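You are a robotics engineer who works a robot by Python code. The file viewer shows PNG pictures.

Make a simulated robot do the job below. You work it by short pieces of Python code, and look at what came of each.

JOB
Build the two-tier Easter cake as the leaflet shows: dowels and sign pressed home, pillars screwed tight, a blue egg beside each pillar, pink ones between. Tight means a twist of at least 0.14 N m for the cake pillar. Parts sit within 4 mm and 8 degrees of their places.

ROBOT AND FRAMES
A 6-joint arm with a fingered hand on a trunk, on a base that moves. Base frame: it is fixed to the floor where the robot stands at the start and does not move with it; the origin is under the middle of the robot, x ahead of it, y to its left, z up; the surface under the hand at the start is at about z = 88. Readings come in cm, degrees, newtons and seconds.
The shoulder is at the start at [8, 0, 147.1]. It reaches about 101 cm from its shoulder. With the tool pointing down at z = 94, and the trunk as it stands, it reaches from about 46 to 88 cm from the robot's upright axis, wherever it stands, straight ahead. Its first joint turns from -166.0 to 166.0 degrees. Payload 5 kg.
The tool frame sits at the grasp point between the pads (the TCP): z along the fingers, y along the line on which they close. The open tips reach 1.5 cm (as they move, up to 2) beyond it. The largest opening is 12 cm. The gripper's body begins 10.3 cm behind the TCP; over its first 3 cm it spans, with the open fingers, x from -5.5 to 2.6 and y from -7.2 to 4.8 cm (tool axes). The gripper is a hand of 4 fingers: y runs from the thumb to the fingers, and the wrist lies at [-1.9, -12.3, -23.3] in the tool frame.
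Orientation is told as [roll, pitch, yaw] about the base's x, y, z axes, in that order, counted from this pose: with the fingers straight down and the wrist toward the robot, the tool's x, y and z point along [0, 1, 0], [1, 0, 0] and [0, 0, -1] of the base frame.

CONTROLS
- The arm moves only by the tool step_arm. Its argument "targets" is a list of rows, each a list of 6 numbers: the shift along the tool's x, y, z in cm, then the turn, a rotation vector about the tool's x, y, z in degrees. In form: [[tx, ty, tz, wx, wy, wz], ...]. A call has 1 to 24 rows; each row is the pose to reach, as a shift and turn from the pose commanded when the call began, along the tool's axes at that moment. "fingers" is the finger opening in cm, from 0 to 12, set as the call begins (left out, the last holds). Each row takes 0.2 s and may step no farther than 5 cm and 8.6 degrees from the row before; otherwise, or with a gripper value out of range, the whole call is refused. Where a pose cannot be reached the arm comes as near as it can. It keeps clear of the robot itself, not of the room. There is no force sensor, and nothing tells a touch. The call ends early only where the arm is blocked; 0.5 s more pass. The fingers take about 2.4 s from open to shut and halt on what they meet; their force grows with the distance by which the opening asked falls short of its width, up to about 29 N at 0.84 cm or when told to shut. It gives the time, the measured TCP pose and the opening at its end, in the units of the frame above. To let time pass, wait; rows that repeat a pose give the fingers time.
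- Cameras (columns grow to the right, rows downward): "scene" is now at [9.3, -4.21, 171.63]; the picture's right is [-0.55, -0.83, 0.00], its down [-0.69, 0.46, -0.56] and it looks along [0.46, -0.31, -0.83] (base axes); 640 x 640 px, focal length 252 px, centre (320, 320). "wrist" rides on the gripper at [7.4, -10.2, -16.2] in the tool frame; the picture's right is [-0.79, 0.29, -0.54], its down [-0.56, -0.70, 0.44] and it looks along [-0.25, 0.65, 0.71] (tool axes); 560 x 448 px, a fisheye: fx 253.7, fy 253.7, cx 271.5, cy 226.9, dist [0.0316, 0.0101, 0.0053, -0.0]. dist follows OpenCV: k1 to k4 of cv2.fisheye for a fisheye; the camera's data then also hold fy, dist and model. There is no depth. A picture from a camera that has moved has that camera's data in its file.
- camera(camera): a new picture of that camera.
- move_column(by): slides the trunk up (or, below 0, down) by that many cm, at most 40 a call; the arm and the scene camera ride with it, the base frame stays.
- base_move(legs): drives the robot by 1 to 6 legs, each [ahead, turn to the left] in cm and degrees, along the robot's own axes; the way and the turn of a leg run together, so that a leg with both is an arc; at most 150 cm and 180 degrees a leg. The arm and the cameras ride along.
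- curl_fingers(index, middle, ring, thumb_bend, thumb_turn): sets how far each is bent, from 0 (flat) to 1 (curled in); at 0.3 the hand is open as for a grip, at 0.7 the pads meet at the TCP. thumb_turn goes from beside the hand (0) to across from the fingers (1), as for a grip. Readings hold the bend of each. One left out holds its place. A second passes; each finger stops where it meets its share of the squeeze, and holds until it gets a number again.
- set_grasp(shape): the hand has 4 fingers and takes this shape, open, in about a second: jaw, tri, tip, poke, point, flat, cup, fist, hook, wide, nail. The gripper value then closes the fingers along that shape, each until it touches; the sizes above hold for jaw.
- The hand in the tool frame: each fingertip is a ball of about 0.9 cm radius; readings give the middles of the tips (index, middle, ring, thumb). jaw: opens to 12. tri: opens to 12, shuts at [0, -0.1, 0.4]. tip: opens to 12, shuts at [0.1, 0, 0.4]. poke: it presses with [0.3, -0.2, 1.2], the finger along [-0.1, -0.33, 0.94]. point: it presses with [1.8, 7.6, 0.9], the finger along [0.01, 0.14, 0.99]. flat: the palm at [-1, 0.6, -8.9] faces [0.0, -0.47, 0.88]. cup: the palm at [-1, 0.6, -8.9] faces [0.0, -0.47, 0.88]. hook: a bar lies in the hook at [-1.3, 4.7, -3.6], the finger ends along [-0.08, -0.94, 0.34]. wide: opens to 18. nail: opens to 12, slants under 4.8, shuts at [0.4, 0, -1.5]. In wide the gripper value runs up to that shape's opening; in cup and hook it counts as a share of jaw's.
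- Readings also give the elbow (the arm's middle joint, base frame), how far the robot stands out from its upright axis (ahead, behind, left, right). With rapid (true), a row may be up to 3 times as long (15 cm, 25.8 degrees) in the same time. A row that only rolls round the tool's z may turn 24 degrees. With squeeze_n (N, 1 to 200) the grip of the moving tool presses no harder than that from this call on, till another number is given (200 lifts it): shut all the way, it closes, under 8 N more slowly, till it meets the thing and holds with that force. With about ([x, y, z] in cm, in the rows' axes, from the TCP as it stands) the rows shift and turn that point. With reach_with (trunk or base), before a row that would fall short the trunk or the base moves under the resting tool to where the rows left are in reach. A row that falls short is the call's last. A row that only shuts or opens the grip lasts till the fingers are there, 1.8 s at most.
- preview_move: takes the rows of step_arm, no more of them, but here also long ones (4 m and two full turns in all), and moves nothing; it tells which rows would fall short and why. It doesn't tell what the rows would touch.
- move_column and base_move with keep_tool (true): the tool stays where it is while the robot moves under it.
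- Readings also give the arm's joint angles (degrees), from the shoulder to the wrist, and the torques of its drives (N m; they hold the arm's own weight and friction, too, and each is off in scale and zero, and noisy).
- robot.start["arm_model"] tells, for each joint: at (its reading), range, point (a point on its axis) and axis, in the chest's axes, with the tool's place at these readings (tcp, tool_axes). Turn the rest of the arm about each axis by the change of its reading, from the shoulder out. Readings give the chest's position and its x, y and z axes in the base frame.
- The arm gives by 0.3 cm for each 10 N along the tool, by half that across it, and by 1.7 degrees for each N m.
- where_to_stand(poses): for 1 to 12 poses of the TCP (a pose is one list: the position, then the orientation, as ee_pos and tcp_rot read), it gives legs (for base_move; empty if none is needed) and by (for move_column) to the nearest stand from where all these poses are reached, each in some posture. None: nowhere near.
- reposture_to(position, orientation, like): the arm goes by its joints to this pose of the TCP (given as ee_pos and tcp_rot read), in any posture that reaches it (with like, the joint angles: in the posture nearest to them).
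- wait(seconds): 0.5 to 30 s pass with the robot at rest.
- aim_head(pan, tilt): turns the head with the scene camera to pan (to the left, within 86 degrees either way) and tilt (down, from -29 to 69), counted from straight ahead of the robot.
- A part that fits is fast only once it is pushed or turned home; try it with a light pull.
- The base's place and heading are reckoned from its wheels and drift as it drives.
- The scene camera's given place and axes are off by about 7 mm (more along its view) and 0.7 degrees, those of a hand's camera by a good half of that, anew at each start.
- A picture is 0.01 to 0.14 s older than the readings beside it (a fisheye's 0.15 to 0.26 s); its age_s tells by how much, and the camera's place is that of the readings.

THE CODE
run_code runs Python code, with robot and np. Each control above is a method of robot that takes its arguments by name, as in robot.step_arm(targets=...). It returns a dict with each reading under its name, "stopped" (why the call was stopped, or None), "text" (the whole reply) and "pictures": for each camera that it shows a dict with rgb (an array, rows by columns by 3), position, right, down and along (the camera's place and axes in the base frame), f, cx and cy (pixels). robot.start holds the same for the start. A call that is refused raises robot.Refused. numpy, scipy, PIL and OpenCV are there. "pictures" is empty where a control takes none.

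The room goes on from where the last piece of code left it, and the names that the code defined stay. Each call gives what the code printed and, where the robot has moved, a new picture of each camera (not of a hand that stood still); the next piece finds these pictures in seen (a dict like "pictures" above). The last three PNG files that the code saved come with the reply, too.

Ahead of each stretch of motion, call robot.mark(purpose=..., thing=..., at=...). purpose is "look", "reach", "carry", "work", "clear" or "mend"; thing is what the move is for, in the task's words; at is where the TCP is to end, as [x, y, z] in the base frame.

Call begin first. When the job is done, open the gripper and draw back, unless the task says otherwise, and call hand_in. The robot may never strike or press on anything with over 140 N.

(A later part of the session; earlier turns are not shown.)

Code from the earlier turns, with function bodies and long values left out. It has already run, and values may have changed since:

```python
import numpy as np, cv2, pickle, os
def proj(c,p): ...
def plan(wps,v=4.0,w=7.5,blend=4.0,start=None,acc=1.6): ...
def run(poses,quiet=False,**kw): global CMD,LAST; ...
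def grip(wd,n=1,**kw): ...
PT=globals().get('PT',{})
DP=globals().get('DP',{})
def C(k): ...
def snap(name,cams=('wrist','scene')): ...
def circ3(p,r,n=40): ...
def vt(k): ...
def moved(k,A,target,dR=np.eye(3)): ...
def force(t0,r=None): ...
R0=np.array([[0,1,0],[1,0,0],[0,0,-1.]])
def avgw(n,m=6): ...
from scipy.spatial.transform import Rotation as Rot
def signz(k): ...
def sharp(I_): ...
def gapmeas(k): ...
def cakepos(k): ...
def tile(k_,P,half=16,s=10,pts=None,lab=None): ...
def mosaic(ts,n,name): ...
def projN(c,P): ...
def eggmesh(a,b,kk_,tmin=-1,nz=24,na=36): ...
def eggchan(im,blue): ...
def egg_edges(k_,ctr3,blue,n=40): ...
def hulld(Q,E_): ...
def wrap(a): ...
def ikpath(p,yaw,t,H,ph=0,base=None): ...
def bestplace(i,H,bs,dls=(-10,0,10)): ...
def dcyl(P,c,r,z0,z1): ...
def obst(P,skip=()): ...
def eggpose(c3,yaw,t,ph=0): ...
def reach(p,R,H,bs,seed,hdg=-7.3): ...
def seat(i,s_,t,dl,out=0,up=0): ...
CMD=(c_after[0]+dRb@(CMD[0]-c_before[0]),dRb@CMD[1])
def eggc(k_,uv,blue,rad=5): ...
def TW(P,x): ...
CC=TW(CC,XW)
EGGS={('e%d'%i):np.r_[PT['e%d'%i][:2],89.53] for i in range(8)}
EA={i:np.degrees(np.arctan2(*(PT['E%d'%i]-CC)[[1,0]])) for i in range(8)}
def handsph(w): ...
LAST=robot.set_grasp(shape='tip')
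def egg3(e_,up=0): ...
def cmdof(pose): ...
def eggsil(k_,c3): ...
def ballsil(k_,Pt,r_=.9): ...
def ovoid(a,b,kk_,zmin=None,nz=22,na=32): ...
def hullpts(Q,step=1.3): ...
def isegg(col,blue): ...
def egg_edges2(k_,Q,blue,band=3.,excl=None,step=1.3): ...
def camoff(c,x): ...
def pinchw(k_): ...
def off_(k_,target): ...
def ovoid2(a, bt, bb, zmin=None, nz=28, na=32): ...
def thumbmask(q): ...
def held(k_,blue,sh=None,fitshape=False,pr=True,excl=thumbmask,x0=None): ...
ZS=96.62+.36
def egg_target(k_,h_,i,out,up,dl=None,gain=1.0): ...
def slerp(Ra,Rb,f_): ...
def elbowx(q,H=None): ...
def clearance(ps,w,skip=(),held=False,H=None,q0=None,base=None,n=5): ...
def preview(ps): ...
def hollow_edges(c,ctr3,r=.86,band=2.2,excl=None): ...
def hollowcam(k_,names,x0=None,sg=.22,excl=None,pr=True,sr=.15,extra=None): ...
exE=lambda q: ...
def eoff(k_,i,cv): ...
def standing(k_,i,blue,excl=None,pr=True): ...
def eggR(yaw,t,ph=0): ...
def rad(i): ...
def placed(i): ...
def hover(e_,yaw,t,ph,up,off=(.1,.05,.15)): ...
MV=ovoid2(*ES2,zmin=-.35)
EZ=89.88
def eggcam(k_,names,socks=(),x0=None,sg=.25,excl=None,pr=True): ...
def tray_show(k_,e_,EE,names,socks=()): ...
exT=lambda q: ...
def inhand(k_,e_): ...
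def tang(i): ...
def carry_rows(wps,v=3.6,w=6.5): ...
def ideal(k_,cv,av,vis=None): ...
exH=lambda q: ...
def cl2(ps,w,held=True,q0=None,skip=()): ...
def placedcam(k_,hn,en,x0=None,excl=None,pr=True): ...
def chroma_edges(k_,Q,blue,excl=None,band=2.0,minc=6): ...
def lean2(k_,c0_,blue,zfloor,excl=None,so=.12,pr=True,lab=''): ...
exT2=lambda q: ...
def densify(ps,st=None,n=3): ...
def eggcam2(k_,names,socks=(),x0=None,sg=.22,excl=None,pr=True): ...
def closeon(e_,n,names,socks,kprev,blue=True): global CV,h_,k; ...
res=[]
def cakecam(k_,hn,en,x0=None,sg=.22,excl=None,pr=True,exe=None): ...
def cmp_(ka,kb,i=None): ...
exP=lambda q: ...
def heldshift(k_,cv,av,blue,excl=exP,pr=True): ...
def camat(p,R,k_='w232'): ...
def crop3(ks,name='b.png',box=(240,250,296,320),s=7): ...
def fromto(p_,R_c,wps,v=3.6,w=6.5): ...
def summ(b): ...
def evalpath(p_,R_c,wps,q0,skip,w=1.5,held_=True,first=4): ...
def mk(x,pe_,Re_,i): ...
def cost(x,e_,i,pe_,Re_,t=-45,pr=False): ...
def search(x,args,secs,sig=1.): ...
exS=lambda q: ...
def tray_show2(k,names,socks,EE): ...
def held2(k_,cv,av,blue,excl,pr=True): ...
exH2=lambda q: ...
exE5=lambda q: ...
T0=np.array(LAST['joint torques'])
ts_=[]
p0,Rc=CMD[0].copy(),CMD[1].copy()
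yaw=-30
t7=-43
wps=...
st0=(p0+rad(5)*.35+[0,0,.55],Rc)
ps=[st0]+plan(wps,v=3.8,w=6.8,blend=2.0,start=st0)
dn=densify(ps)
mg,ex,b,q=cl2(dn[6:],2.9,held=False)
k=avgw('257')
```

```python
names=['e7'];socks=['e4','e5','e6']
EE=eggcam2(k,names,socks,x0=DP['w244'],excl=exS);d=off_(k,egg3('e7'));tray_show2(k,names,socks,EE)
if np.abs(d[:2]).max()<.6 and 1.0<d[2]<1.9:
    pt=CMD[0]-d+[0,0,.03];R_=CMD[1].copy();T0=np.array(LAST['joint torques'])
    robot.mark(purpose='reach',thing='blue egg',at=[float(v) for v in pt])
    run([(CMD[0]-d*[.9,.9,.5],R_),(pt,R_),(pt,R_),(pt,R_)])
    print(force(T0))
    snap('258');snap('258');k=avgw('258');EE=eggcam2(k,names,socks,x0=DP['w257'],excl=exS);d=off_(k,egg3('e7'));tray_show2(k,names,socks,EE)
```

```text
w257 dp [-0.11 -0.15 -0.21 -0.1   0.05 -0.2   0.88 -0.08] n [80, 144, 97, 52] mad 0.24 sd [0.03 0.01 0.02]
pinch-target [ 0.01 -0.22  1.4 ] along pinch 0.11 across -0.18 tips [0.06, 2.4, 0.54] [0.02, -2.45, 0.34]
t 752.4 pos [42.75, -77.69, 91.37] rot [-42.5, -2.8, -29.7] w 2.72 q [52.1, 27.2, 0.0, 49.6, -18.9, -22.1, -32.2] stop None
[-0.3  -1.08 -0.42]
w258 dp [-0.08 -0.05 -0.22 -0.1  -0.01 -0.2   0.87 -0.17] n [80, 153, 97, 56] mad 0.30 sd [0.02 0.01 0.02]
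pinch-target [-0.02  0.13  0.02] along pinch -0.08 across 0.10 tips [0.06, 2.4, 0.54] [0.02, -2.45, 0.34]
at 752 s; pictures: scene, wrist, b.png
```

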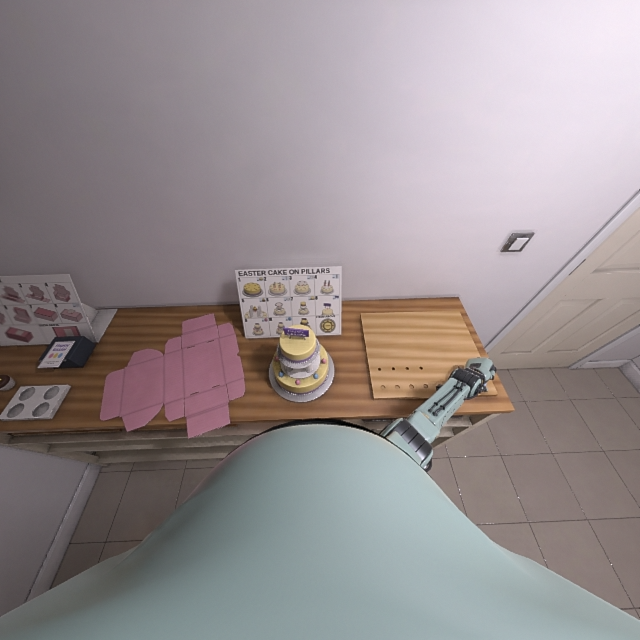

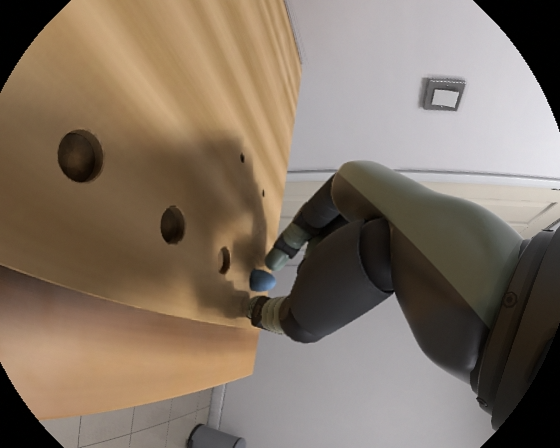

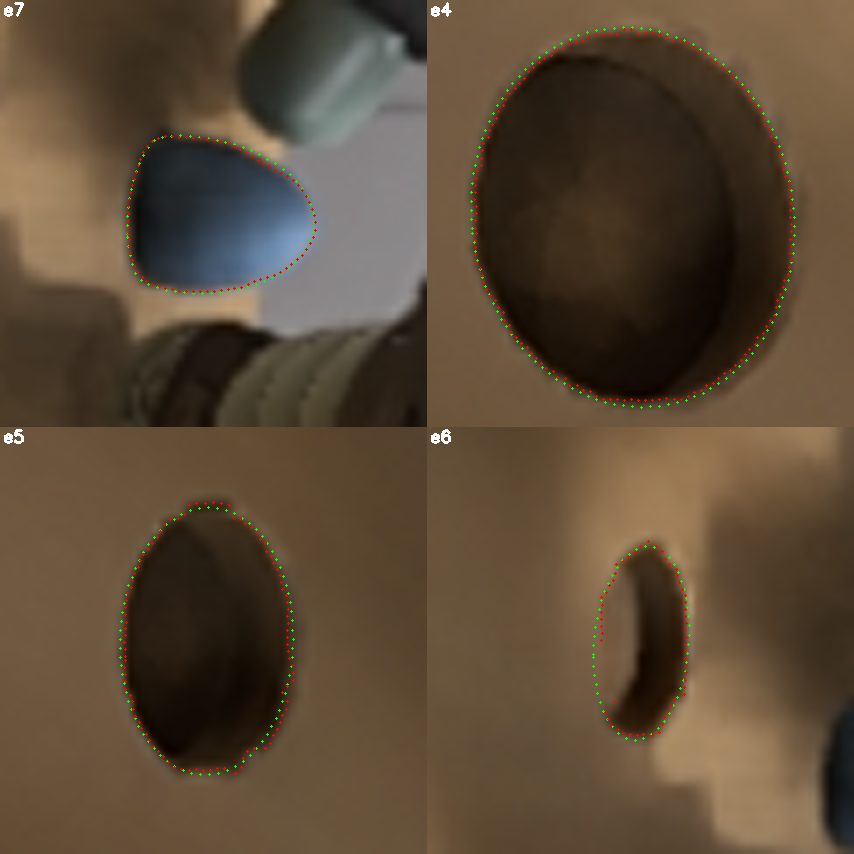

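```python
pt=CMD[0]-d*[.7,.7,0]
run([(pt,R_),(pt,R_)])
snap('259');snap('259');k=avgw('259');EE=eggcam2(k,names,socks,x0=DP['w258'],excl=exS);d=off_(k,egg3('e7'));print(force(T0))
yh=vt(k)[1][:,1]*[1,1,0];yh/=np.linalg.norm(yh);xh=np.array([-yh[1],yh[0],0])
if abs(d@xh)<.14 and abs(d@yh)<.17 and d[2]<.1:
    grip(0,2,squeeze_n=5)
    snap('260');snap('260');k=avgw('260');eggcam2(k,[],socks,x0=DP['w259'],excl=exS);off_(k,egg3('e7'))
    h_=inhand(k,'e7');CV=h_['cv'];print(CV,force(T0))
    mosaic([tile('w259',h_['c']+[0,0,.3],half=20,s=11,pts=[hullpts(projN(C('w259'),MV+h_['c']))[0]],lab='open'),tile(k,h_['c']+[0,0,.3],half=20,s=11,pts=[hullpts(projN(C(k),MV+h_['c']))[0]],lab='shut')],2,'b.png')
```

```text
t 752.9 pos [42.9, -77.79, 91.39] rot [-42.5, -2.8, -29.7] w 2.72 q [52.1, 27.5, 0.0, 49.2, -18.9, -21.9, -32.2] stop None
w259 dp [-0.02 -0.02 -0.19 -0.16  0.03 -0.26  0.87 -0.17] n [80, 155, 98, 54] mad 0.30 sd [0.02 0.01 0.02]
pinch-target [ 0.04  0.08 -0.  ] along pinch -0.01 across 0.08 tips [0.06, 2.4, 0.54] [0.02, -2.45, 0.34]
[ 0.26 -1.2   0.15]
t 754.6 pos [42.95, -77.84, 91.41] rot [-42.6, -2.9, -29.6] w 0.94 q [52.1, 27.5, 0.0, 49.1, -18.8, -21.8, -32.3] stop None
w260 dp [-0.03 -0.11 -0.17 -0.09  0.   -0.34  0.87  0.  ] n [156, 99, 52] mad 0.32 sd [0.02 0.01 0.02]
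pinch-target [ 0.05 -0.05  0.02] along pinch 0.07 across -0.02 tips [0.22, 1.36, 0.47] [-0.01, -1.75, 0.24]
[ 0.81 -0.34  1.1 ] [-0.15  1.55  3.63]
at 755 s; pictures: scene, wrist, b.png
```

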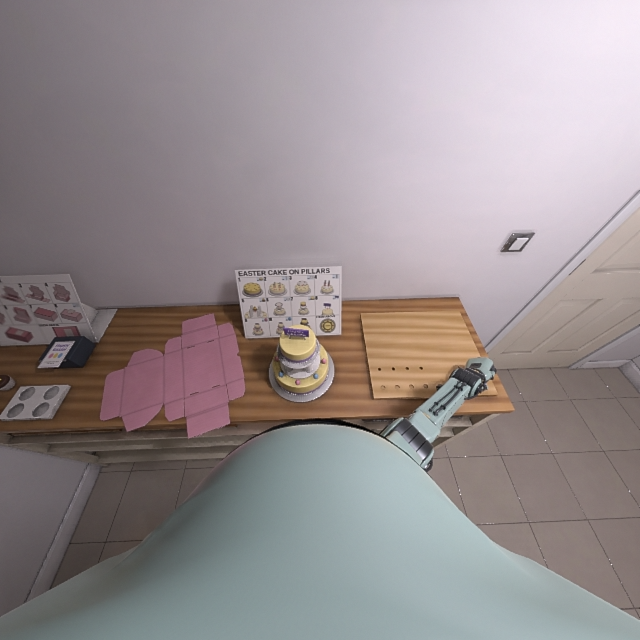

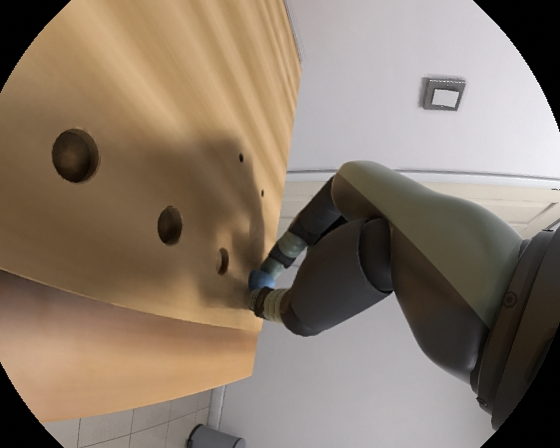

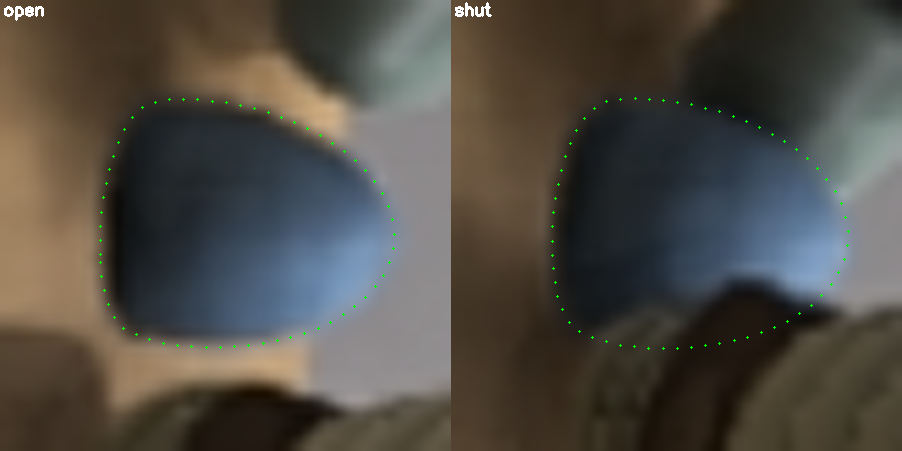

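```python
EGGS.pop('e7')
pe,Re=egg_target(k,h_,7,1.6,1.9);pf,Rf=egg_target(k,h_,7,0,0);print(pe,pf,PT['E7'],rad(7))
pS,RS,qS=CMD[0].copy(),CMD[1].copy(),np.array(LAST['joint angles'])
def cost(x,pr=False):
    ps,mg,ex,b,trav,stp=evalpath(pS,RS,mk(x,pe,Re,7),qS,())
    L=sum(np.linalg.norm(a[0]-b_[0]) for a,b_ in zip(ps[:-1],ps[1:]))
    pen=sum(max(0,(2.8 if n_ in('sign','top','leaf','P5','P6','P4') else 2.3)-v) for n_,v in b.items() if n_!='tray')*8+max(0,8-mg)*1.5+max(0,3.6-ex)*5+max(0,stp-11)*.5
    if pr: print(x.round(1),len(ps),'L %.0f mg %.0f ex %.1f trav %.0f stp %.0f'%(L,mg,ex,trav,stp),summ(b),'leaf %.1f'%b['leaf'])
    return L/5+len(ps)*.3+trav*.04+pen
X7b=np.array([0, 43.2,-40,100,-40,-42, 44.4,-14.7,104,-31,-34.4, 50,2,102.5,-17,-33, 65,2.5,101.5,-32,-41.])
cost(X7b,pr=True)
X7b=search(X7b,(),100,.6)
```

```text
[ 70.    -5.73 100.44] [68.65 -6.59 98.54] [68.75 -6.73 96.62] [0.84 0.54 0.  ]
[  0.   43.2 -40.  100.  -40.  -42.   44.4 -14.7 104.  -31.  -34.4  50.    2.  102.5 -17.  -33.   65.    2.5 101.5 -32.  -41. ] 35 L 109 mg 7 ex 2.3 trav 191 stp 13 {'plate': 2.2, 'top': 2.7, 'base': 3.1, 'P6': 3.7, 'pill': 4.0, 'stud': 4.4} leaf 11.7
cost 40.6
[  7.9  45.2 -39.7  99.6 -44.9 -46.8  44.3 -13.5 103.3 -31.  -31.3  49.9   1.4 101.7 -17.  -31.6  66.    2.  101.4 -34.  -37.2] 35 L 109 mg 8 ex 3.8 trav 187 stp 12 {'plate': 2.2, 'top': 3.1, 'base': 3.2, 'P6': 3.4, 'pill': 3.6, 'P5': 4.4} leaf 11.6
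at 755 s; pictures: none, as the robot has not moved
```

```python
x=X7b.copy();x[1:6]=[43.8,-40,99.8,-38,-39]
ps=carry_rows(mk(x,pe,Re,7));dn=densify(ps[2:])
q=clearance(dn,1.5,held=True,n=10);clearance([(pf,Rf)],2.8,q0=q,n=7);print(len(ps))
preview(ps)
mg,ex,b,q=cl2(dn[:-14],1.5);print(mg,ex,summ(b))
rows=[list(np.r_[CMD[1].T@(p-CMD[0]),np.degrees(Rot.from_matrix(CMD[1].T@R).as_rotvec())].round(3)) for p,R in ps[12:36]]
print(robot.preview_move(targets=[[float(v) for v in r] for r in rows])['text'][:200])
```

```text
rows 103 margin 8 elbow 1.7 step 4 [ -33.   42.    0.   38.  -53. -101.   54.] [('plate', (1.46, 102, 20)), ('base', (1.59, 96, 40)), ('tray', (2.0, 0, 40)), ('stud', (2.24, 102, 40)), ('pill', (2.59, 102, 20)), ('top', (2.91, 102, 20)), ('P6', (3.42, 81, 0)), ('P5', (4.35, 75, 0)), ('P4', (4.93, 64, 0)), ('P0', (5.2, 102, 0))]
rows 1 margin 15 elbow 32.3 step 0 [ -32.   39.    0.   41.  -53. -100.   54.] [('stud', (0.31, 0, 6)), ('base', (0.6, 0, 6)), ('plate', (0.7, 0, 18)), ('pill', (1.01, 0, 20)), ('top', (1.9, 0, 18)), ('P6', (2.53, 0, 7)), ('P0', (3.24, 0, 0))]
37
preview: every row is in reach
fingertips at the last pose, as now bent (base frame): [[70.8, -6.6, 100.3], [72.0, -2.6, 106.2], [71.0, -2.9, 108.3], [68.7, -4.4, 100.4]]
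8.185379767254986 1.656579429558903 {'plate': 2.2, 'base': 3.0, 'top': 3.1, 'P6': 3.4, 'pill': 3.7, 'stud': 4.2}
every row is in reach
fingertips at the last pose, as now bent (base frame): [[70.8, -6.6, 100.3], [72.0, -2.6, 106.2], [71.0, -2.9, 108.3], [68.7, -4.4, 100.4]]
at 755 s; pictures: scene, wrist
```

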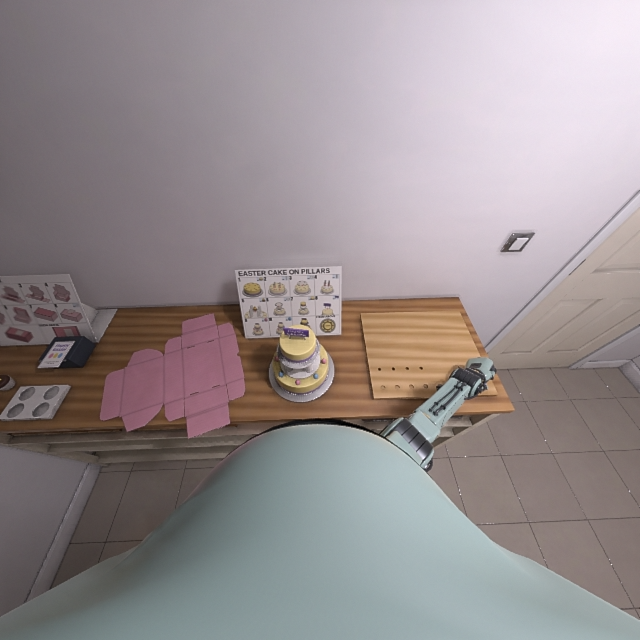

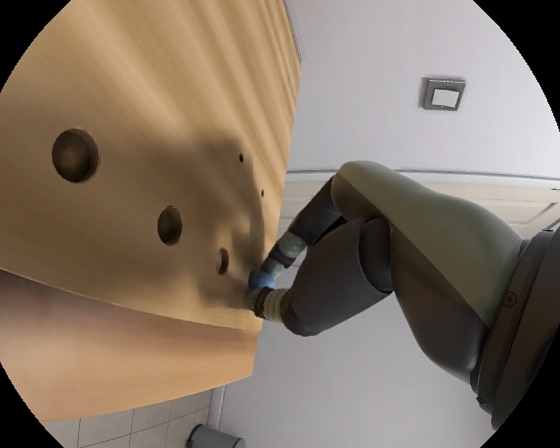

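```python
ps=carry_rows(mk(X7b,pe,Re,7));dn=densify(ps[2:])
mg,ex,b,q=cl2(dn[:-14],1.5);print(mg,ex,summ(b));preview(ps)
if mg>6 and ex>3 and min(b['plate'],b['top'],b['P5'],b['P6'])>2:
    robot.mark(purpose='carry',thing='blue egg',at=[float(v) for v in pf])
    run(ps+[ps[-1]])
    snap('261');snap('261');k=avgw('261')
    for n_ in ['E%d'%i for i in range(8)]: print(n_,proj(C(k),PT[n_]))
    print(LAST['fingertips'])
    cmp_('w260',k,7)
```

```text
8.185613455870651 3.7620645683538716 {'plate': 2.2, 'base': 3.0, 'top': 3.1, 'P6': 3.4, 'pill': 3.6, 'stud': 4.2}
preview: every row is in reach
fingertips at the last pose, as now bent (base frame): [[70.8, -6.6, 100.3], [72.0, -2.6, 106.2], [71.0, -2.9, 108.3], [68.7, -4.4, 100.4]]
t 763.0 pos [70.15, -5.47, 100.73] rot [-42.6, -2.5, -45.4] w 0.91 q [-32.9, 42.2, 0.0, 39.2, -52.7, -100.6, 53.5] stop None
E0 [259.56 265.88]
E1 [273.95 288.15]
E2 [275.05 329.87]
E3 [265.03 375.07]
E4 [245.38 409.71]
E5 [221.42 412.81]
E6 [211.47 360.81]
E7 [232.32 287.94]
[[0.18, 1.13, 0.44], [-1.15, -0.35, -6.73], [-3.28, -0.52, -7.59], [-0.01, -1.75, 0.24]]
at 763 s; pictures: scene, wrist, b.png
```

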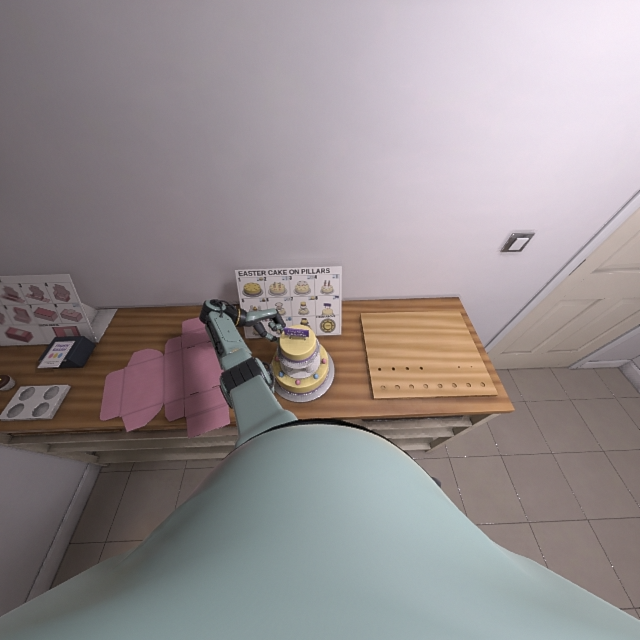

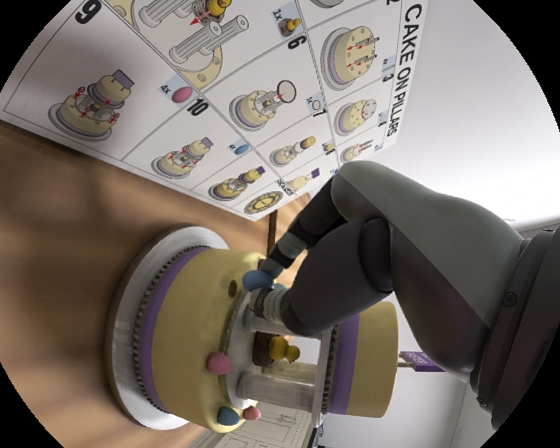

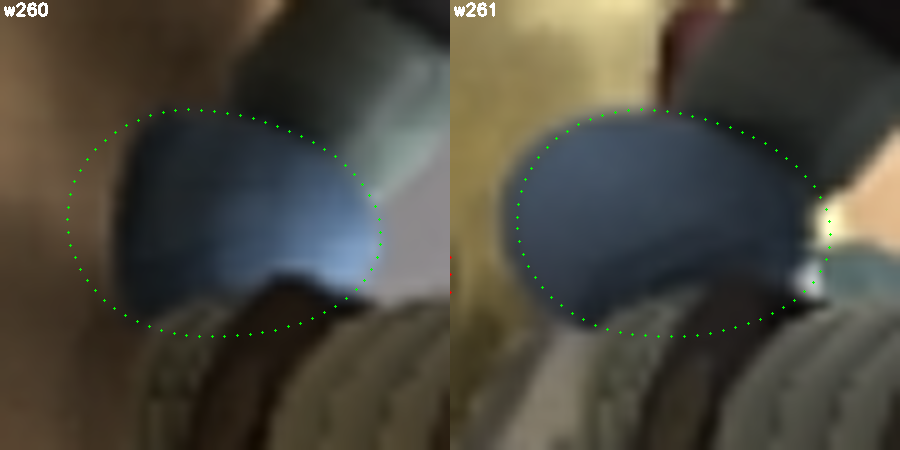

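```python
EE=cakecam(k,['E7'],[6,5],sg=.22)
exH3=lambda q:(q[1]>290.5 and q[0]>250) or (q[1]>284 and q[0]>259) or (q[0]>259 and q[1]<279 and q[0]<277)
hh=held2(k,CV,h_['av'],True,exH3)
print('ideal axis world',vt(k)[1]@h_['av'],'fit',hh['ax'])
mosaic([tile(k,hh['c']+[0,0,.3],half=24,s=14,pts=[hh['sil'],hh['E']],lab='held')],1,'b.png')
d=eoff(k,7,hh['cv'])
for i in (6,5): lean2(k,np.r_[PT['E%d'%i][:2],ZS],i%2==1,96.62,lab='E%d'%i)
```

```text
w261 dp [-0.18  0.06 -0.05 -0.12  0.06  0.69] n [45, 80, 69] mad 0.32
w261 shift across -0.01 along -0.01 up -0.16 | lean across 1.5 along 6.1 grow -0.03 n 44 mad 0.18 sd [0.07 0.05 0.04 2.52 3.45]
ideal axis world [ 0. -0.  1.] fit [ 0.09 -0.06  0.99]
egg-seat [1.24 1.21 2.28] along 0.04 across 1.73
w261 E6 offset [-0.05 -0.08 -0.02] lean xy [2.5 4.5] sideways -0.4±0.8 away -5.1±2.5 view [-0.56 -0.83] grow -0.10 n 79 mad 0.17
w261 E5 offset [-0.01  0.02 -0.04] lean xy [-7.6 -7.6] sideways 0.1±0.9 away 10.8±2.9 view [-0.71 -0.7 ] grow -0.20 n 69 mad 0.19
at 763 s; pictures: c.png, b.png
```

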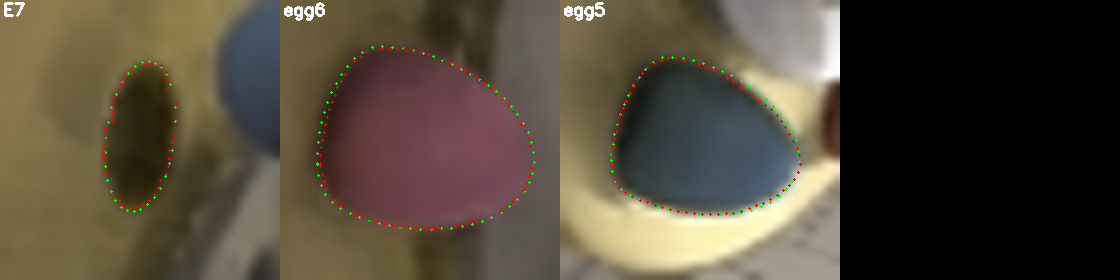

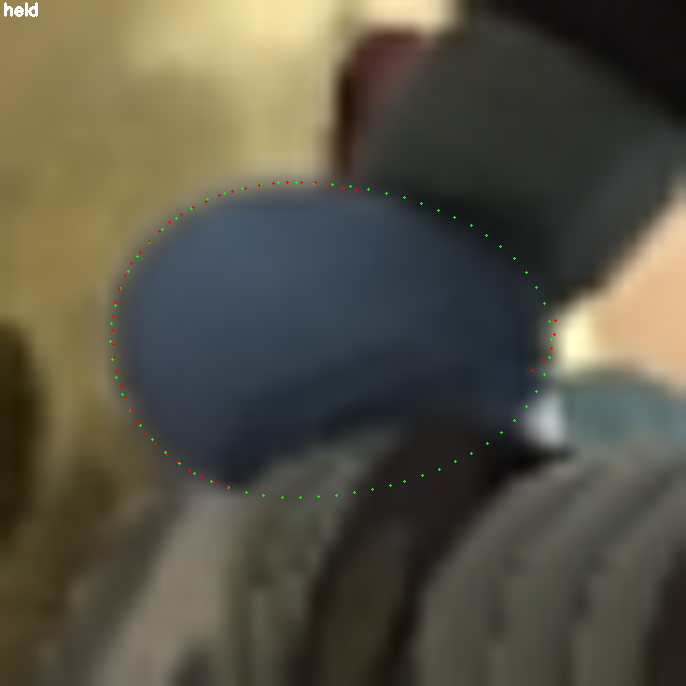

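```python
CV=hh['cv'];axh=hh['ax']*.55+np.array([0,0,1.])*.45;axh/=np.linalg.norm(axh);h_['av']=vt(k)[1].T@axh
h2=dict(c=hh['c'],ax=axh);dl=wrap(np.degrees(np.arctan2(*vt(k)[1][:,1][1::-1]))-(wrap(EA[7]-90-15)+15));print(dl)
st=[egg_target(k,h2,7,o,u,dl=dl,gain=g) for o,u,g in ((1.0,1.45,.5),(.35,.95,1),(0,.68,1))]
for p,R in st: print(p,Rot.from_matrix(R@R0.T).as_euler('xyz',degrees=True).round(1));clearance([(p,R)],1.5,n=5)
print(CMD[0],Rot.from_matrix(CMD[1]@R0.T).as_euler('xyz',degrees=True).round(1))
clearance([egg_target(k,h2,7,0,0,dl=dl)],2.5,n=6)
```

```text
13.097975277819728
[69.56 -6.38 99.62] [-42.5  -4.2 -45.8]
rows 1 margin 15 elbow 32.7 step 0 [ -33.   40.    0.   40.  -54. -100.   55.] [('plate', (0.85, 0, 20)), ('stud', (1.6, 0, 6)), ('base', (1.65, 0, 6)), ('pill', (1.85, 0, 20)), ('top', (2.26, 0, 20))]
[68.98 -6.7  99.12] [-42.1  -5.8 -45.8]
rows 1 margin 15 elbow 31.7 step 0 [ -33.   38.    0.   43.  -55. -100.   56.] [('plate', (0.4, 0, 18)), ('stud', (0.76, 0, 6)), ('pill', (1.1, 0, 20)), ('base', (1.11, 0, 6)), ('top', (1.74, 0, 20))]
[68.68 -6.89 98.85] [-42.1  -5.8 -45.8]
rows 1 margin 15 elbow 31.4 step 0 [ -33.   38.    0.   43.  -55. -100.   56.] [('plate', (0.32, 0, 18)), ('stud', (0.33, 0, 6)), ('pill', (0.76, 0, 20)), ('base', (0.84, 0, 6)), ('top', (1.53, 0, 18))]
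[ 70.    -5.73 100.44] [-43.   -2.5 -45.8]
rows 1 margin 16 elbow 31.6 step 0 [-33.  38.   0.  41. -55. -99.  57.] [('stud', (-0.1, 0, 6)), ('base', (0.11, 0, 6)), ('pill', (0.76, 0, 20)), ('plate', (0.9, 0, 18)), ('top', (1.91, 0, 18)), ('P6', (2.49, 0, 7))]
at 763 s; pictures: none, as the robot has not moved
```

```python
vo=vt(k)[0]-CMD[0];print(vo)
def tgt(yaw,t,ph,out,up):
    Rn=eggR(yaw,t,ph);dR=Rn@CMD[1].T
    return moved(k,hh['c'],np.r_[PT['E7'][:2],ZS+up]+rad(7)*out,dR)
for yaw,t,ph in ((-45.8,-43,-2.5),(-47.5,-44.5,-4.5),(-49,-44.5,-4.5),(-47.5,-44,-4)):
    print(yaw,t,ph,'egg axis',(eggR(yaw,t,ph)@CMD[1].T@axh).round(3))
    for o,u,w_ in ((.3,.9,1.5),(0,.6,1.5),(0,0,2.5)):
        p,R=tgt(yaw,t,ph,o,u);clearance([(p+vo,R)],w_,n=4)
```

```text
[0.32 0.12 0.35]
-45.8 -43 -2.5 egg axis [ 0.05 -0.03  1.  ]
rows 1 margin 15 elbow 32.8 step 0 [ -32.   40.    0.   40.  -53. -100.   54.] [('plate', (0.66, 0, 18)), ('stud', (1.24, 0, 6)), ('base', (1.5, 0, 6)), ('pill', (1.63, 0, 20))]
rows 1 margin 15 elbow 32.6 step 0 [ -32.   40.    0.   41.  -53. -100.   53.] [('plate', (0.5, 0, 18)), ('stud', (0.82, 0, 6)), ('base', (1.2, 0, 6)), ('pill', (1.34, 0, 20))]
rows 1 margin 16 elbow 32.8 step 0 [-32.  40.   0.  39. -53. -99.  55.] [('stud', (0.4, 0, 6)), ('base', (0.57, 0, 6)), ('plate', (0.88, 0, 18)), ('pill', (1.34, 0, 20))]
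-47.5 -44.5 -4.5 egg axis [0.05 0.01 1.  ]
rows 1 margin 15 elbow 34.1 step 0 [ -33.   44.    0.   32.  -54. -100.   58.] [('plate', (0.76, 0, 20)), ('stud', (1.25, 0, 6)), ('base', (1.44, 0, 6)), ('pill', (1.66, 0, 20))]
rows 1 margin 15 elbow 33.8 step 0 [ -32.   43.    0.   33.  -54. -100.   58.] [('plate', (0.65, 0, 18)), ('stud', (0.83, 0, 6)), ('base', (1.14, 0, 6)), ('pill', (1.37, 0, 20))]
rows 1 margin 16 elbow 34.2 step 0 [-32.  44.   0.  30. -54. -99.  60.] [('stud', (0.44, 0, 6)), ('base', (0.5, 0, 6)), ('plate', (1.0, 0, 18)), ('pill', (1.37, 0, 20))]
-49 -44.5 -4.5 egg axis [0.05 0.01 1.  ]
rows 1 margin 15 elbow 34.9 step 0 [ -32.   46.    0.   28.  -53. -100.   61.] [('plate', (0.75, 0, 20)), ('stud', (1.28, 0, 6)), ('base', (1.44, 0, 6)), ('pill', (1.65, 0, 20))]
rows 1 margin 15 elbow 34.6 step 0 [ -32.   45.    0.   29.  -53. -100.   61.] [('plate', (0.66, 0, 18)), ('stud', (0.86, 0, 6)), ('base', (1.14, 0, 6)), ('pill', (1.35, 0, 20))]
rows 1 margin 16 elbow 35.1 step 0 [-32.  46.   0.  26. -53. -98.  62.] [('stud', (0.49, 0, 6)), ('base', (0.5, 0, 6)), ('plate', (1.02, 0, 18)), ('pill', (1.35, 0, 20))]
-47.5 -44 -4 egg axis [ 0.05 -0.    1.  ]
rows 1 margin 15 elbow 33.9 step 0 [ -32.   43.    0.   34.  -53. -100.   58.] [('plate', (0.74, 0, 20)), ('stud', (1.26, 0, 6)), ('base', (1.45, 0, 6)), ('pill', (1.64, 0, 20))]
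rows 1 margin 15 elbow 33.6 step 0 [ -32.   42.    0.   35.  -54. -100.   57.] [('plate', (0.6, 0, 18)), ('stud', (0.83, 0, 6)), ('base', (1.15, 0, 6)), ('pill', (1.34, 0, 20))]
rows 1 margin 16 elbow 33.9 step 0 [-32.  43.   0.  32. -53. -99.  59.] [('stud', (0.44, 0, 6)), ('base', (0.52, 0, 6)), ('plate', (0.96, 0, 18)), ('pill', (1.34, 0, 20))]
at 763 s; pictures: none, as the robot has not moved
```

```python
A=(-46.5,-43.4,-4.3)
st=[tgt(-46,-43.2,-3.4,1.05,1.45),tgt(*A,.4,.9),tgt(*A,.05,.6)]
clearance([(p+vo,R) for p,R in st],1.5,n=5)
T0=np.array(LAST['joint torques'])
run(st+[st[-1]]*2);R_=CMD[1].copy()
snap('262');snap('262');k=avgw('262')
exE7=lambda q:np.hypot((q[0]-259)/17.5,(q[1]-281)/13.2)<1 or (245<q[0]<330 and 292<q[1]<340)
EE=cakecam(k,['E7'],[6,5],x0=DP['w261'],sg=.15,excl=exE7)
d=eoff(k,7,CV);print(LAST['fingertips'],force(T0))
cmp_('w261',k,7)
```

```text
rows 3 margin 15 elbow 32.9 step 1 [ -32.   41.    0.   38.  -54. -100.   56.] [('plate', (0.57, 2, 18)), ('stud', (0.84, 2, 6)), ('base', (1.15, 2, 6)), ('pill', (1.34, 2, 20)), ('top', (1.93, 2, 20))]
t 764.1 pos [68.78, -6.64, 99.0] rot [-43.2, -4.5, -46.3] w 0.91 q [-32.8, 40.1, 0.0, 39.1, -54.2, -100.3, 56.1] stop None
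w262 dp [-0.17  0.25 -0.01 -0.5  -0.3   1.06] n [30, 88, 75] mad 0.28
egg-seat [0.1  0.17 0.71] along -0.05 across 0.19
[[0.18, 1.13, 0.44], [-1.15, -0.35, -6.73], [-3.28, -0.52, -7.59], [-0.01, -1.75, 0.24]] [0.46 0.04 0.44]
at 764 s; pictures: scene, wrist, c.png, b.png
```

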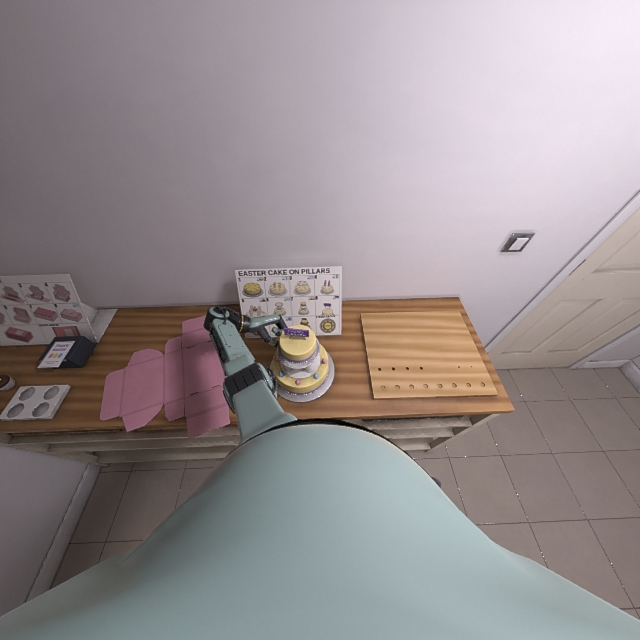

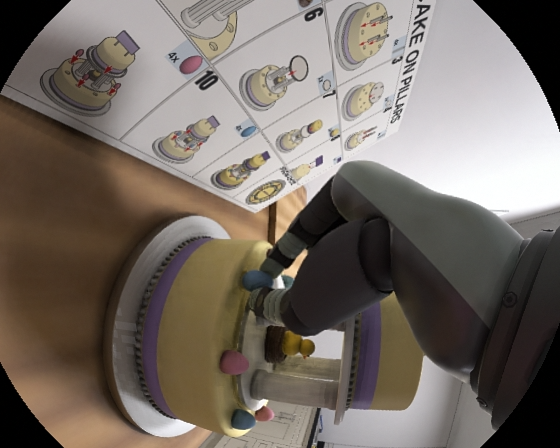

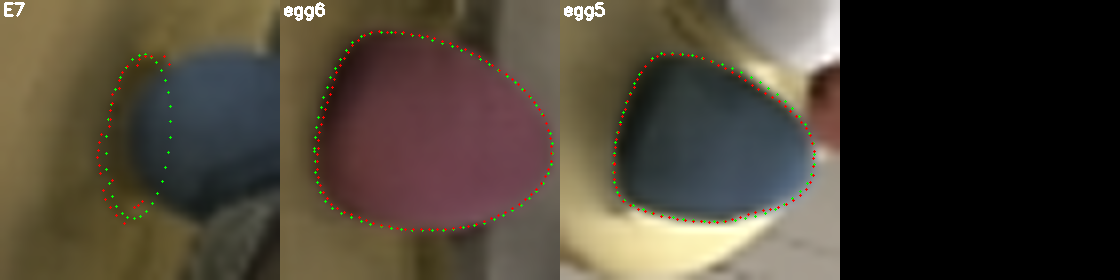

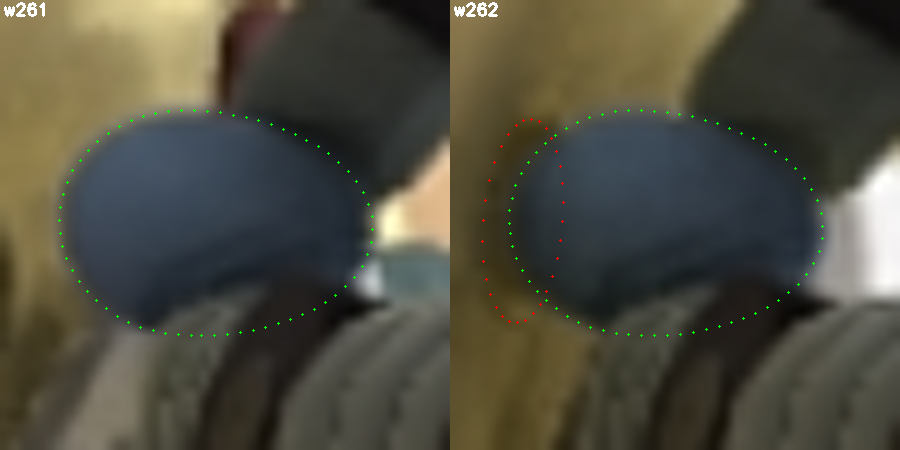

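```python
d=np.array([.07,.1,.72]);c0=CMD[0].copy();T0=np.array(LAST['joint torques'])
pt=c0-d
run([(c0-d*[1,1,.5],R_),(pt,R_),(pt,R_),(pt,R_)])
print(force(T0))
snap('263');snap('263');k=avgw('263')
EE=cakecam(k,[],[6,5],x0=DP['w262'],sg=.1,excl=exE7)
d=eoff(k,7,CV);print(LAST['fingertips'])
cmp_('w262',k,7)
```

```text
t 765.0 pos [68.86, -6.62, 98.36] rot [-43.2, -4.5, -46.3] w 0.91 q [-32.7, 40.9, 0.0, 36.4, -53.9, -99.1, 57.6] stop None
[0.74 1.47 2.59]
w263 dp [-0.26  0.29 -0.01 -0.51 -0.25  1.16] n [89, 75] mad 0.26
egg-seat [0.13 0.12 0.08] along 0.00 across 0.18
[[0.18, 1.13, 0.44], [-1.15, -0.35, -6.73], [-3.28, -0.52, -7.59], [-0.05, -1.75, 0.3]]
at 765 s; pictures: scene, wrist, c.png, b.png
```

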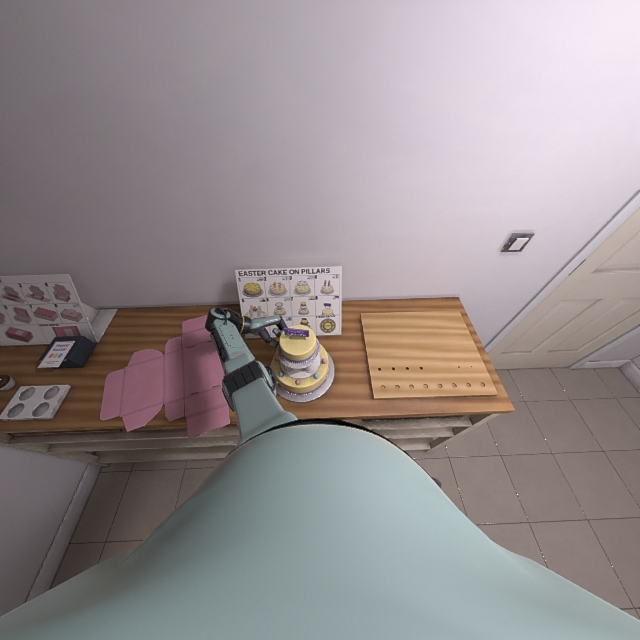

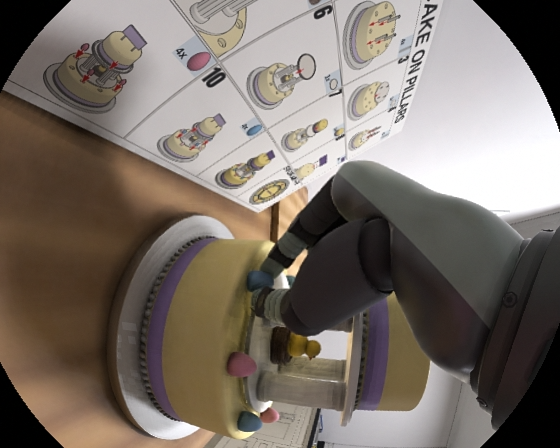

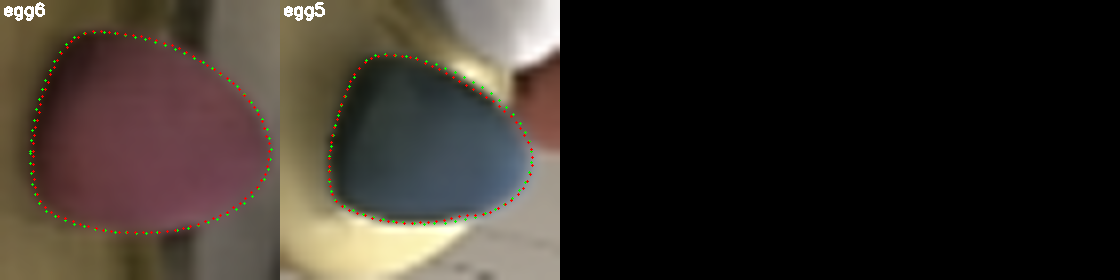

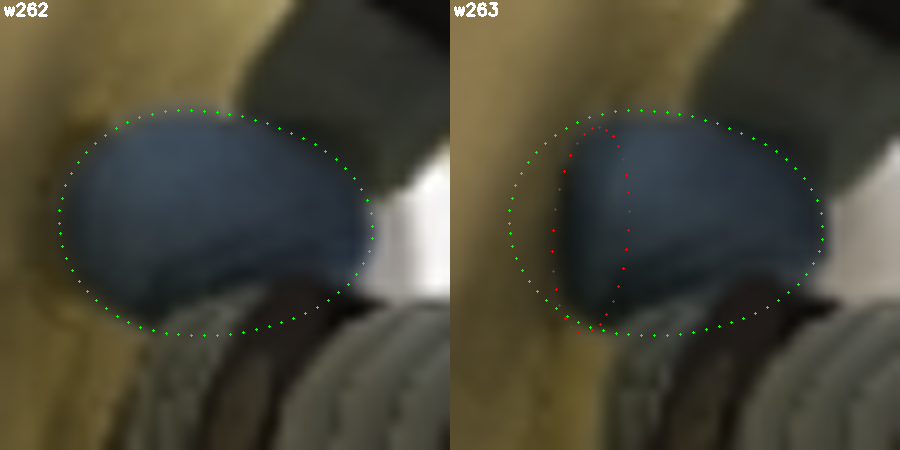

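```python
dp261=DP['w261'].copy()
for hn_,x0_ in ((['E7'],dp261),([],DP['w263']),(['E7'],DP['w263'])):
    cakecam('w261',hn_,[6,5],x0=x0_,sg=.1);eoff('w261',7,CV)
DP['w261']=dp261
dp263=DP['w263'].copy();DP['w263']=dp261.copy();eoff('w263',7,CV);DP['w263']=dp263
ts_=[]
for kk in ('w261','w262','w263'):
    c=C(kk);pts=np.r_[projN(c,circ3(np.r_[CC[:2],97.3],7.55,120)),projN(c,circ3(np.r_[CC[:2],105.3],7.65,120))]
    ts_.append(tile(kk,np.r_[65.5,-7.5,99.],half=75,s=3,pts=[pts],lab=kk))
mosaic(ts_,3,'b.png')
```

```text
w261 dp [-0.19  0.07 -0.06 -0.14  0.07  0.72] n [45, 80, 69] mad 0.32
egg-seat [1.24 1.21 2.28] along 0.04 across 1.74
w261 dp [-0.25  0.41 -0.   -0.51 -0.23  1.2 ] n [79, 68] mad 0.18
egg-seat [1.38 1.47 2.43] along -0.02 across 2.02
w261 dp [-0.33  0.27 -0.11 -0.49 -0.12  1.16] n [45, 80, 69] mad 0.34
egg-seat [1.27 1.33 2.33] along -0.01 across 1.84
egg-seat [ 0.02 -0.02 -0.07] along 0.03 across -0.01
at 765 s; pictures: c.png, b.png
```

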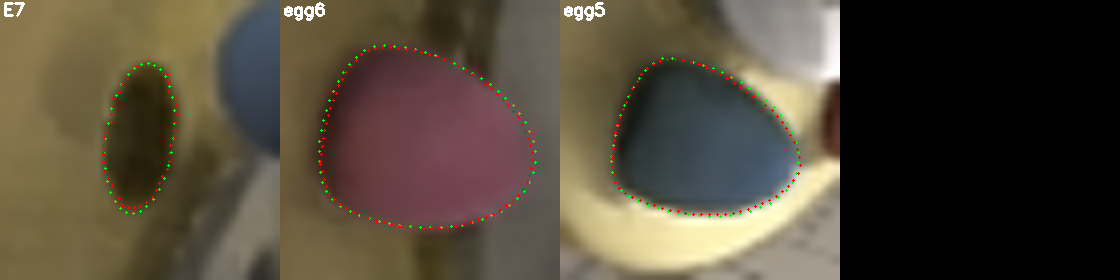

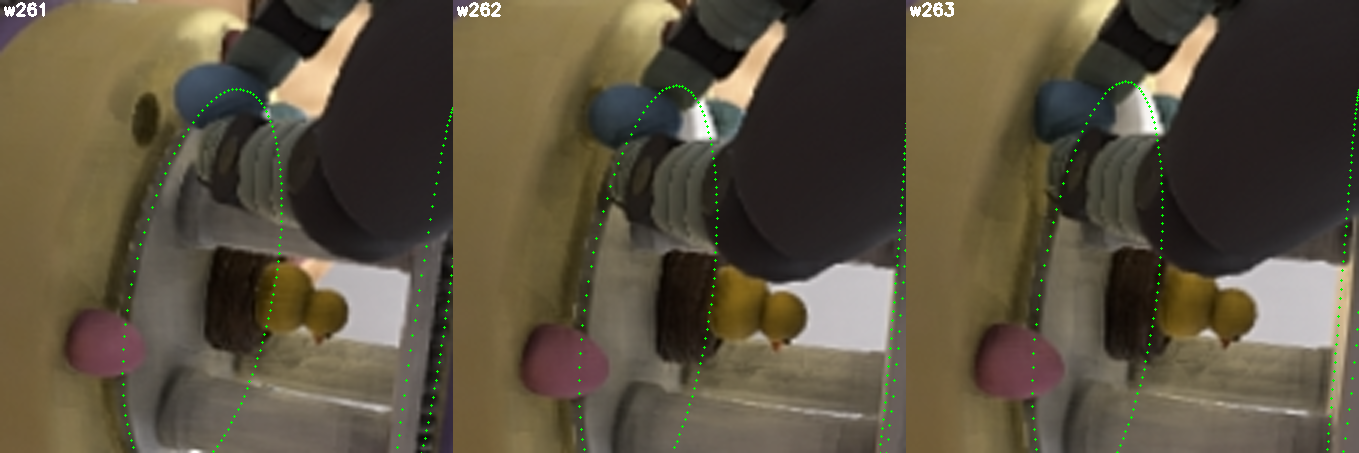

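```python
robot.mark(purpose='clear',thing='blue egg',at=[float(v) for v in CMD[0]])
grip(2.7,1);placed(7)
snap('264');snap('264');k=avgw('264');EE=cakecam(k,[],[6,5,7],x0=DP['w261'],sg=.12,excl=exS);print(force(T0))
ts_=[]
for kk,c_,zf,bl,lab in [('w259',np.r_[PT['e7'][:2],EZ],89.53,True,'tray e7'),(k,np.r_[PT['E7'][:2],ZS],96.62,True,'E7')]:
    r_=lean2(kk,c_,bl,zf,excl=exS,lab=lab);ts_.append(tile(kk,c_+[0,0,.5],half=19,s=11,pts=[r_['ideal'],r_['E']],lab=lab))
mosaic(ts_,2,'b.png')
```

```text
t 767.5 pos [68.72, -6.52, 98.27] rot [-43.2, -4.4, -46.3] w 3.04 q [-32.7, 40.8, 0.0, 36.5, -53.8, -99.2, 57.5] stop None
w264 dp [-0.09  0.04 -0.02 -0.21 -0.    0.71] n [90, 75, 81] mad 0.23
[-0.34  1.18  2.6 ]
w259 tray e7 offset [ 0.01  0.01 -0.01] lean xy [-1.7 -8.2] sideways -2.0±0.7 away 8.1±1.9 view [ 0.04 -1.  ] grow -0.22 n 81 mad 0.23
w264 E7 offset [ 0.01 -0.   -0.02] lean xy [0.  1.6] sideways -0.3±0.7 away -1.6±4.5 view [-0.23 -0.97] grow -0.05 n 80 mad 0.17
at 768 s; pictures: scene, wrist, c.png, b.png
```

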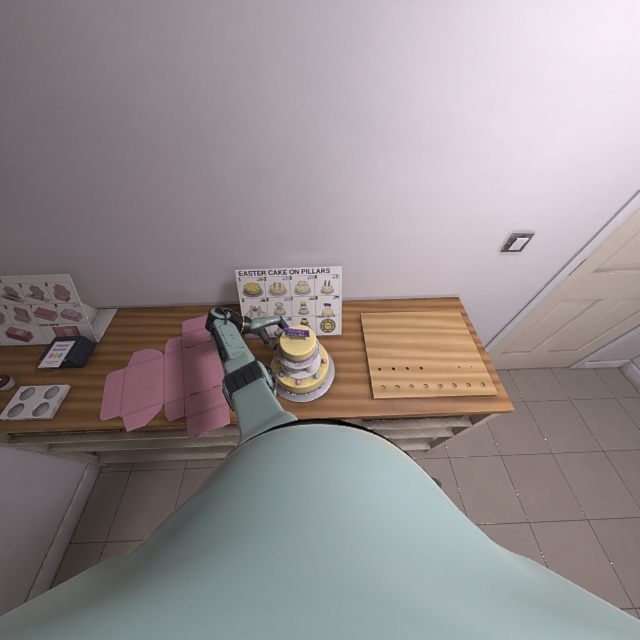

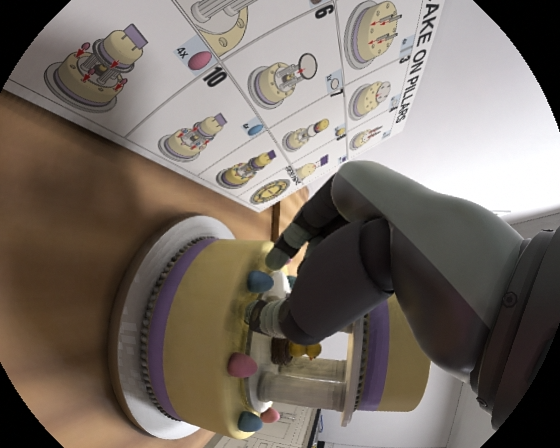

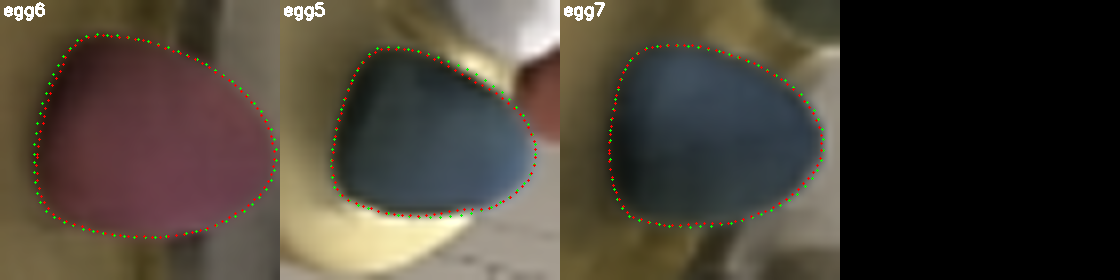

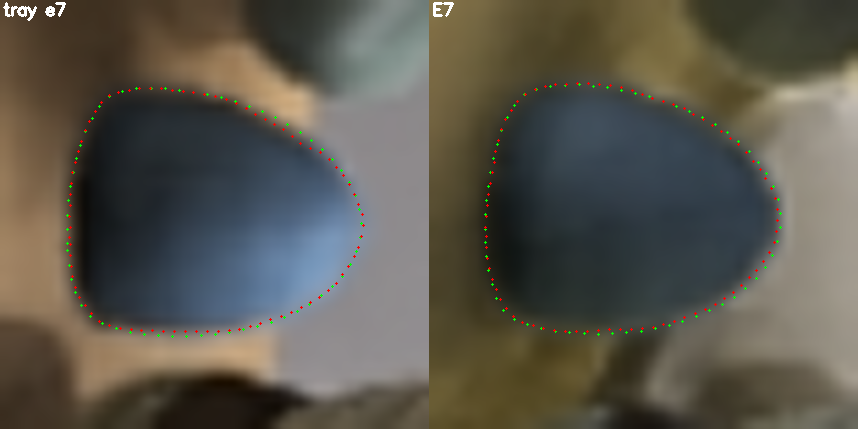

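```python
p0,Rc=CMD[0].copy(),CMD[1].copy()
from matplotlib.path import Path as MPath
hand=MPath([(255,255),(330,165),(360,150),(560,215),(560,448),(480,410),(420,365),(395,300),(300,350),(240,325),(240,290)])
def camat(p,R,k_='w264'):
    c=dict(C(k_));Rr=R@Rc.T;c['position']=p+Rr@(np.array(c['position'])-p0)
    for n_ in('right','down','along'): c[n_]=Rr@np.array(c[n_])
    return c
keys=[np.r_[PT['E7'][:2],97.3],np.r_[PT['E6'][:2],97.3],np.r_[PT['E5'][:2],97.3],np.r_[CC[:2],105.],np.r_[CC[:2],111.5],np.r_[CC[:2],116.5],np.r_[CC[:2],100.]]
res=[]
for xx in (48,52,56,60):
 for yy in (4,8,12):
  for zz in (104,108,112):
   for yw in (-80,-65,-50,-35,-20):
    for t in (-40,-25,-10,5):
        p=np.array([xx,yy,zz+0.]);R=eggR(yw,t);c=camat(p,R);px=np.array([proj(c,P) for P in keys])
        vis=[(not hand.contains_point(q_)) and 15<q_[0]<545 and 15<q_[1]<433 and np.hypot(q_[0]-271,q_[1]-227)<270 for q_ in px]
        v=keys[0]-c['position'];az=np.degrees(np.arctan2(v[1],v[0]))
        if sum(vis)>=7 and az>-68: res.append((np.linalg.norm(v)+(az+50)*.3+np.degrees(Rot.from_matrix(R@Rc.T).magnitude())*.1,xx,yy,zz,yw,t,round(az),round(np.linalg.norm(v))))
print(len(res))
for r in sorted(res)[:15]:
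    mg,ex,b,q=cl2([(np.array(r[1:4],float),eggR(r[4],r[5]))],6,held=False);print(r[1:],round(mg),round(ex,1),summ(b))
```

```text
Traceback (most recent call last):
  File "code394", line 2, in <module>
    from matplotlib.path import Path as MPath
ModuleNotFoundError: No module named 'matplotlib'
at 768 s; pictures: none, as the robot has not moved
```

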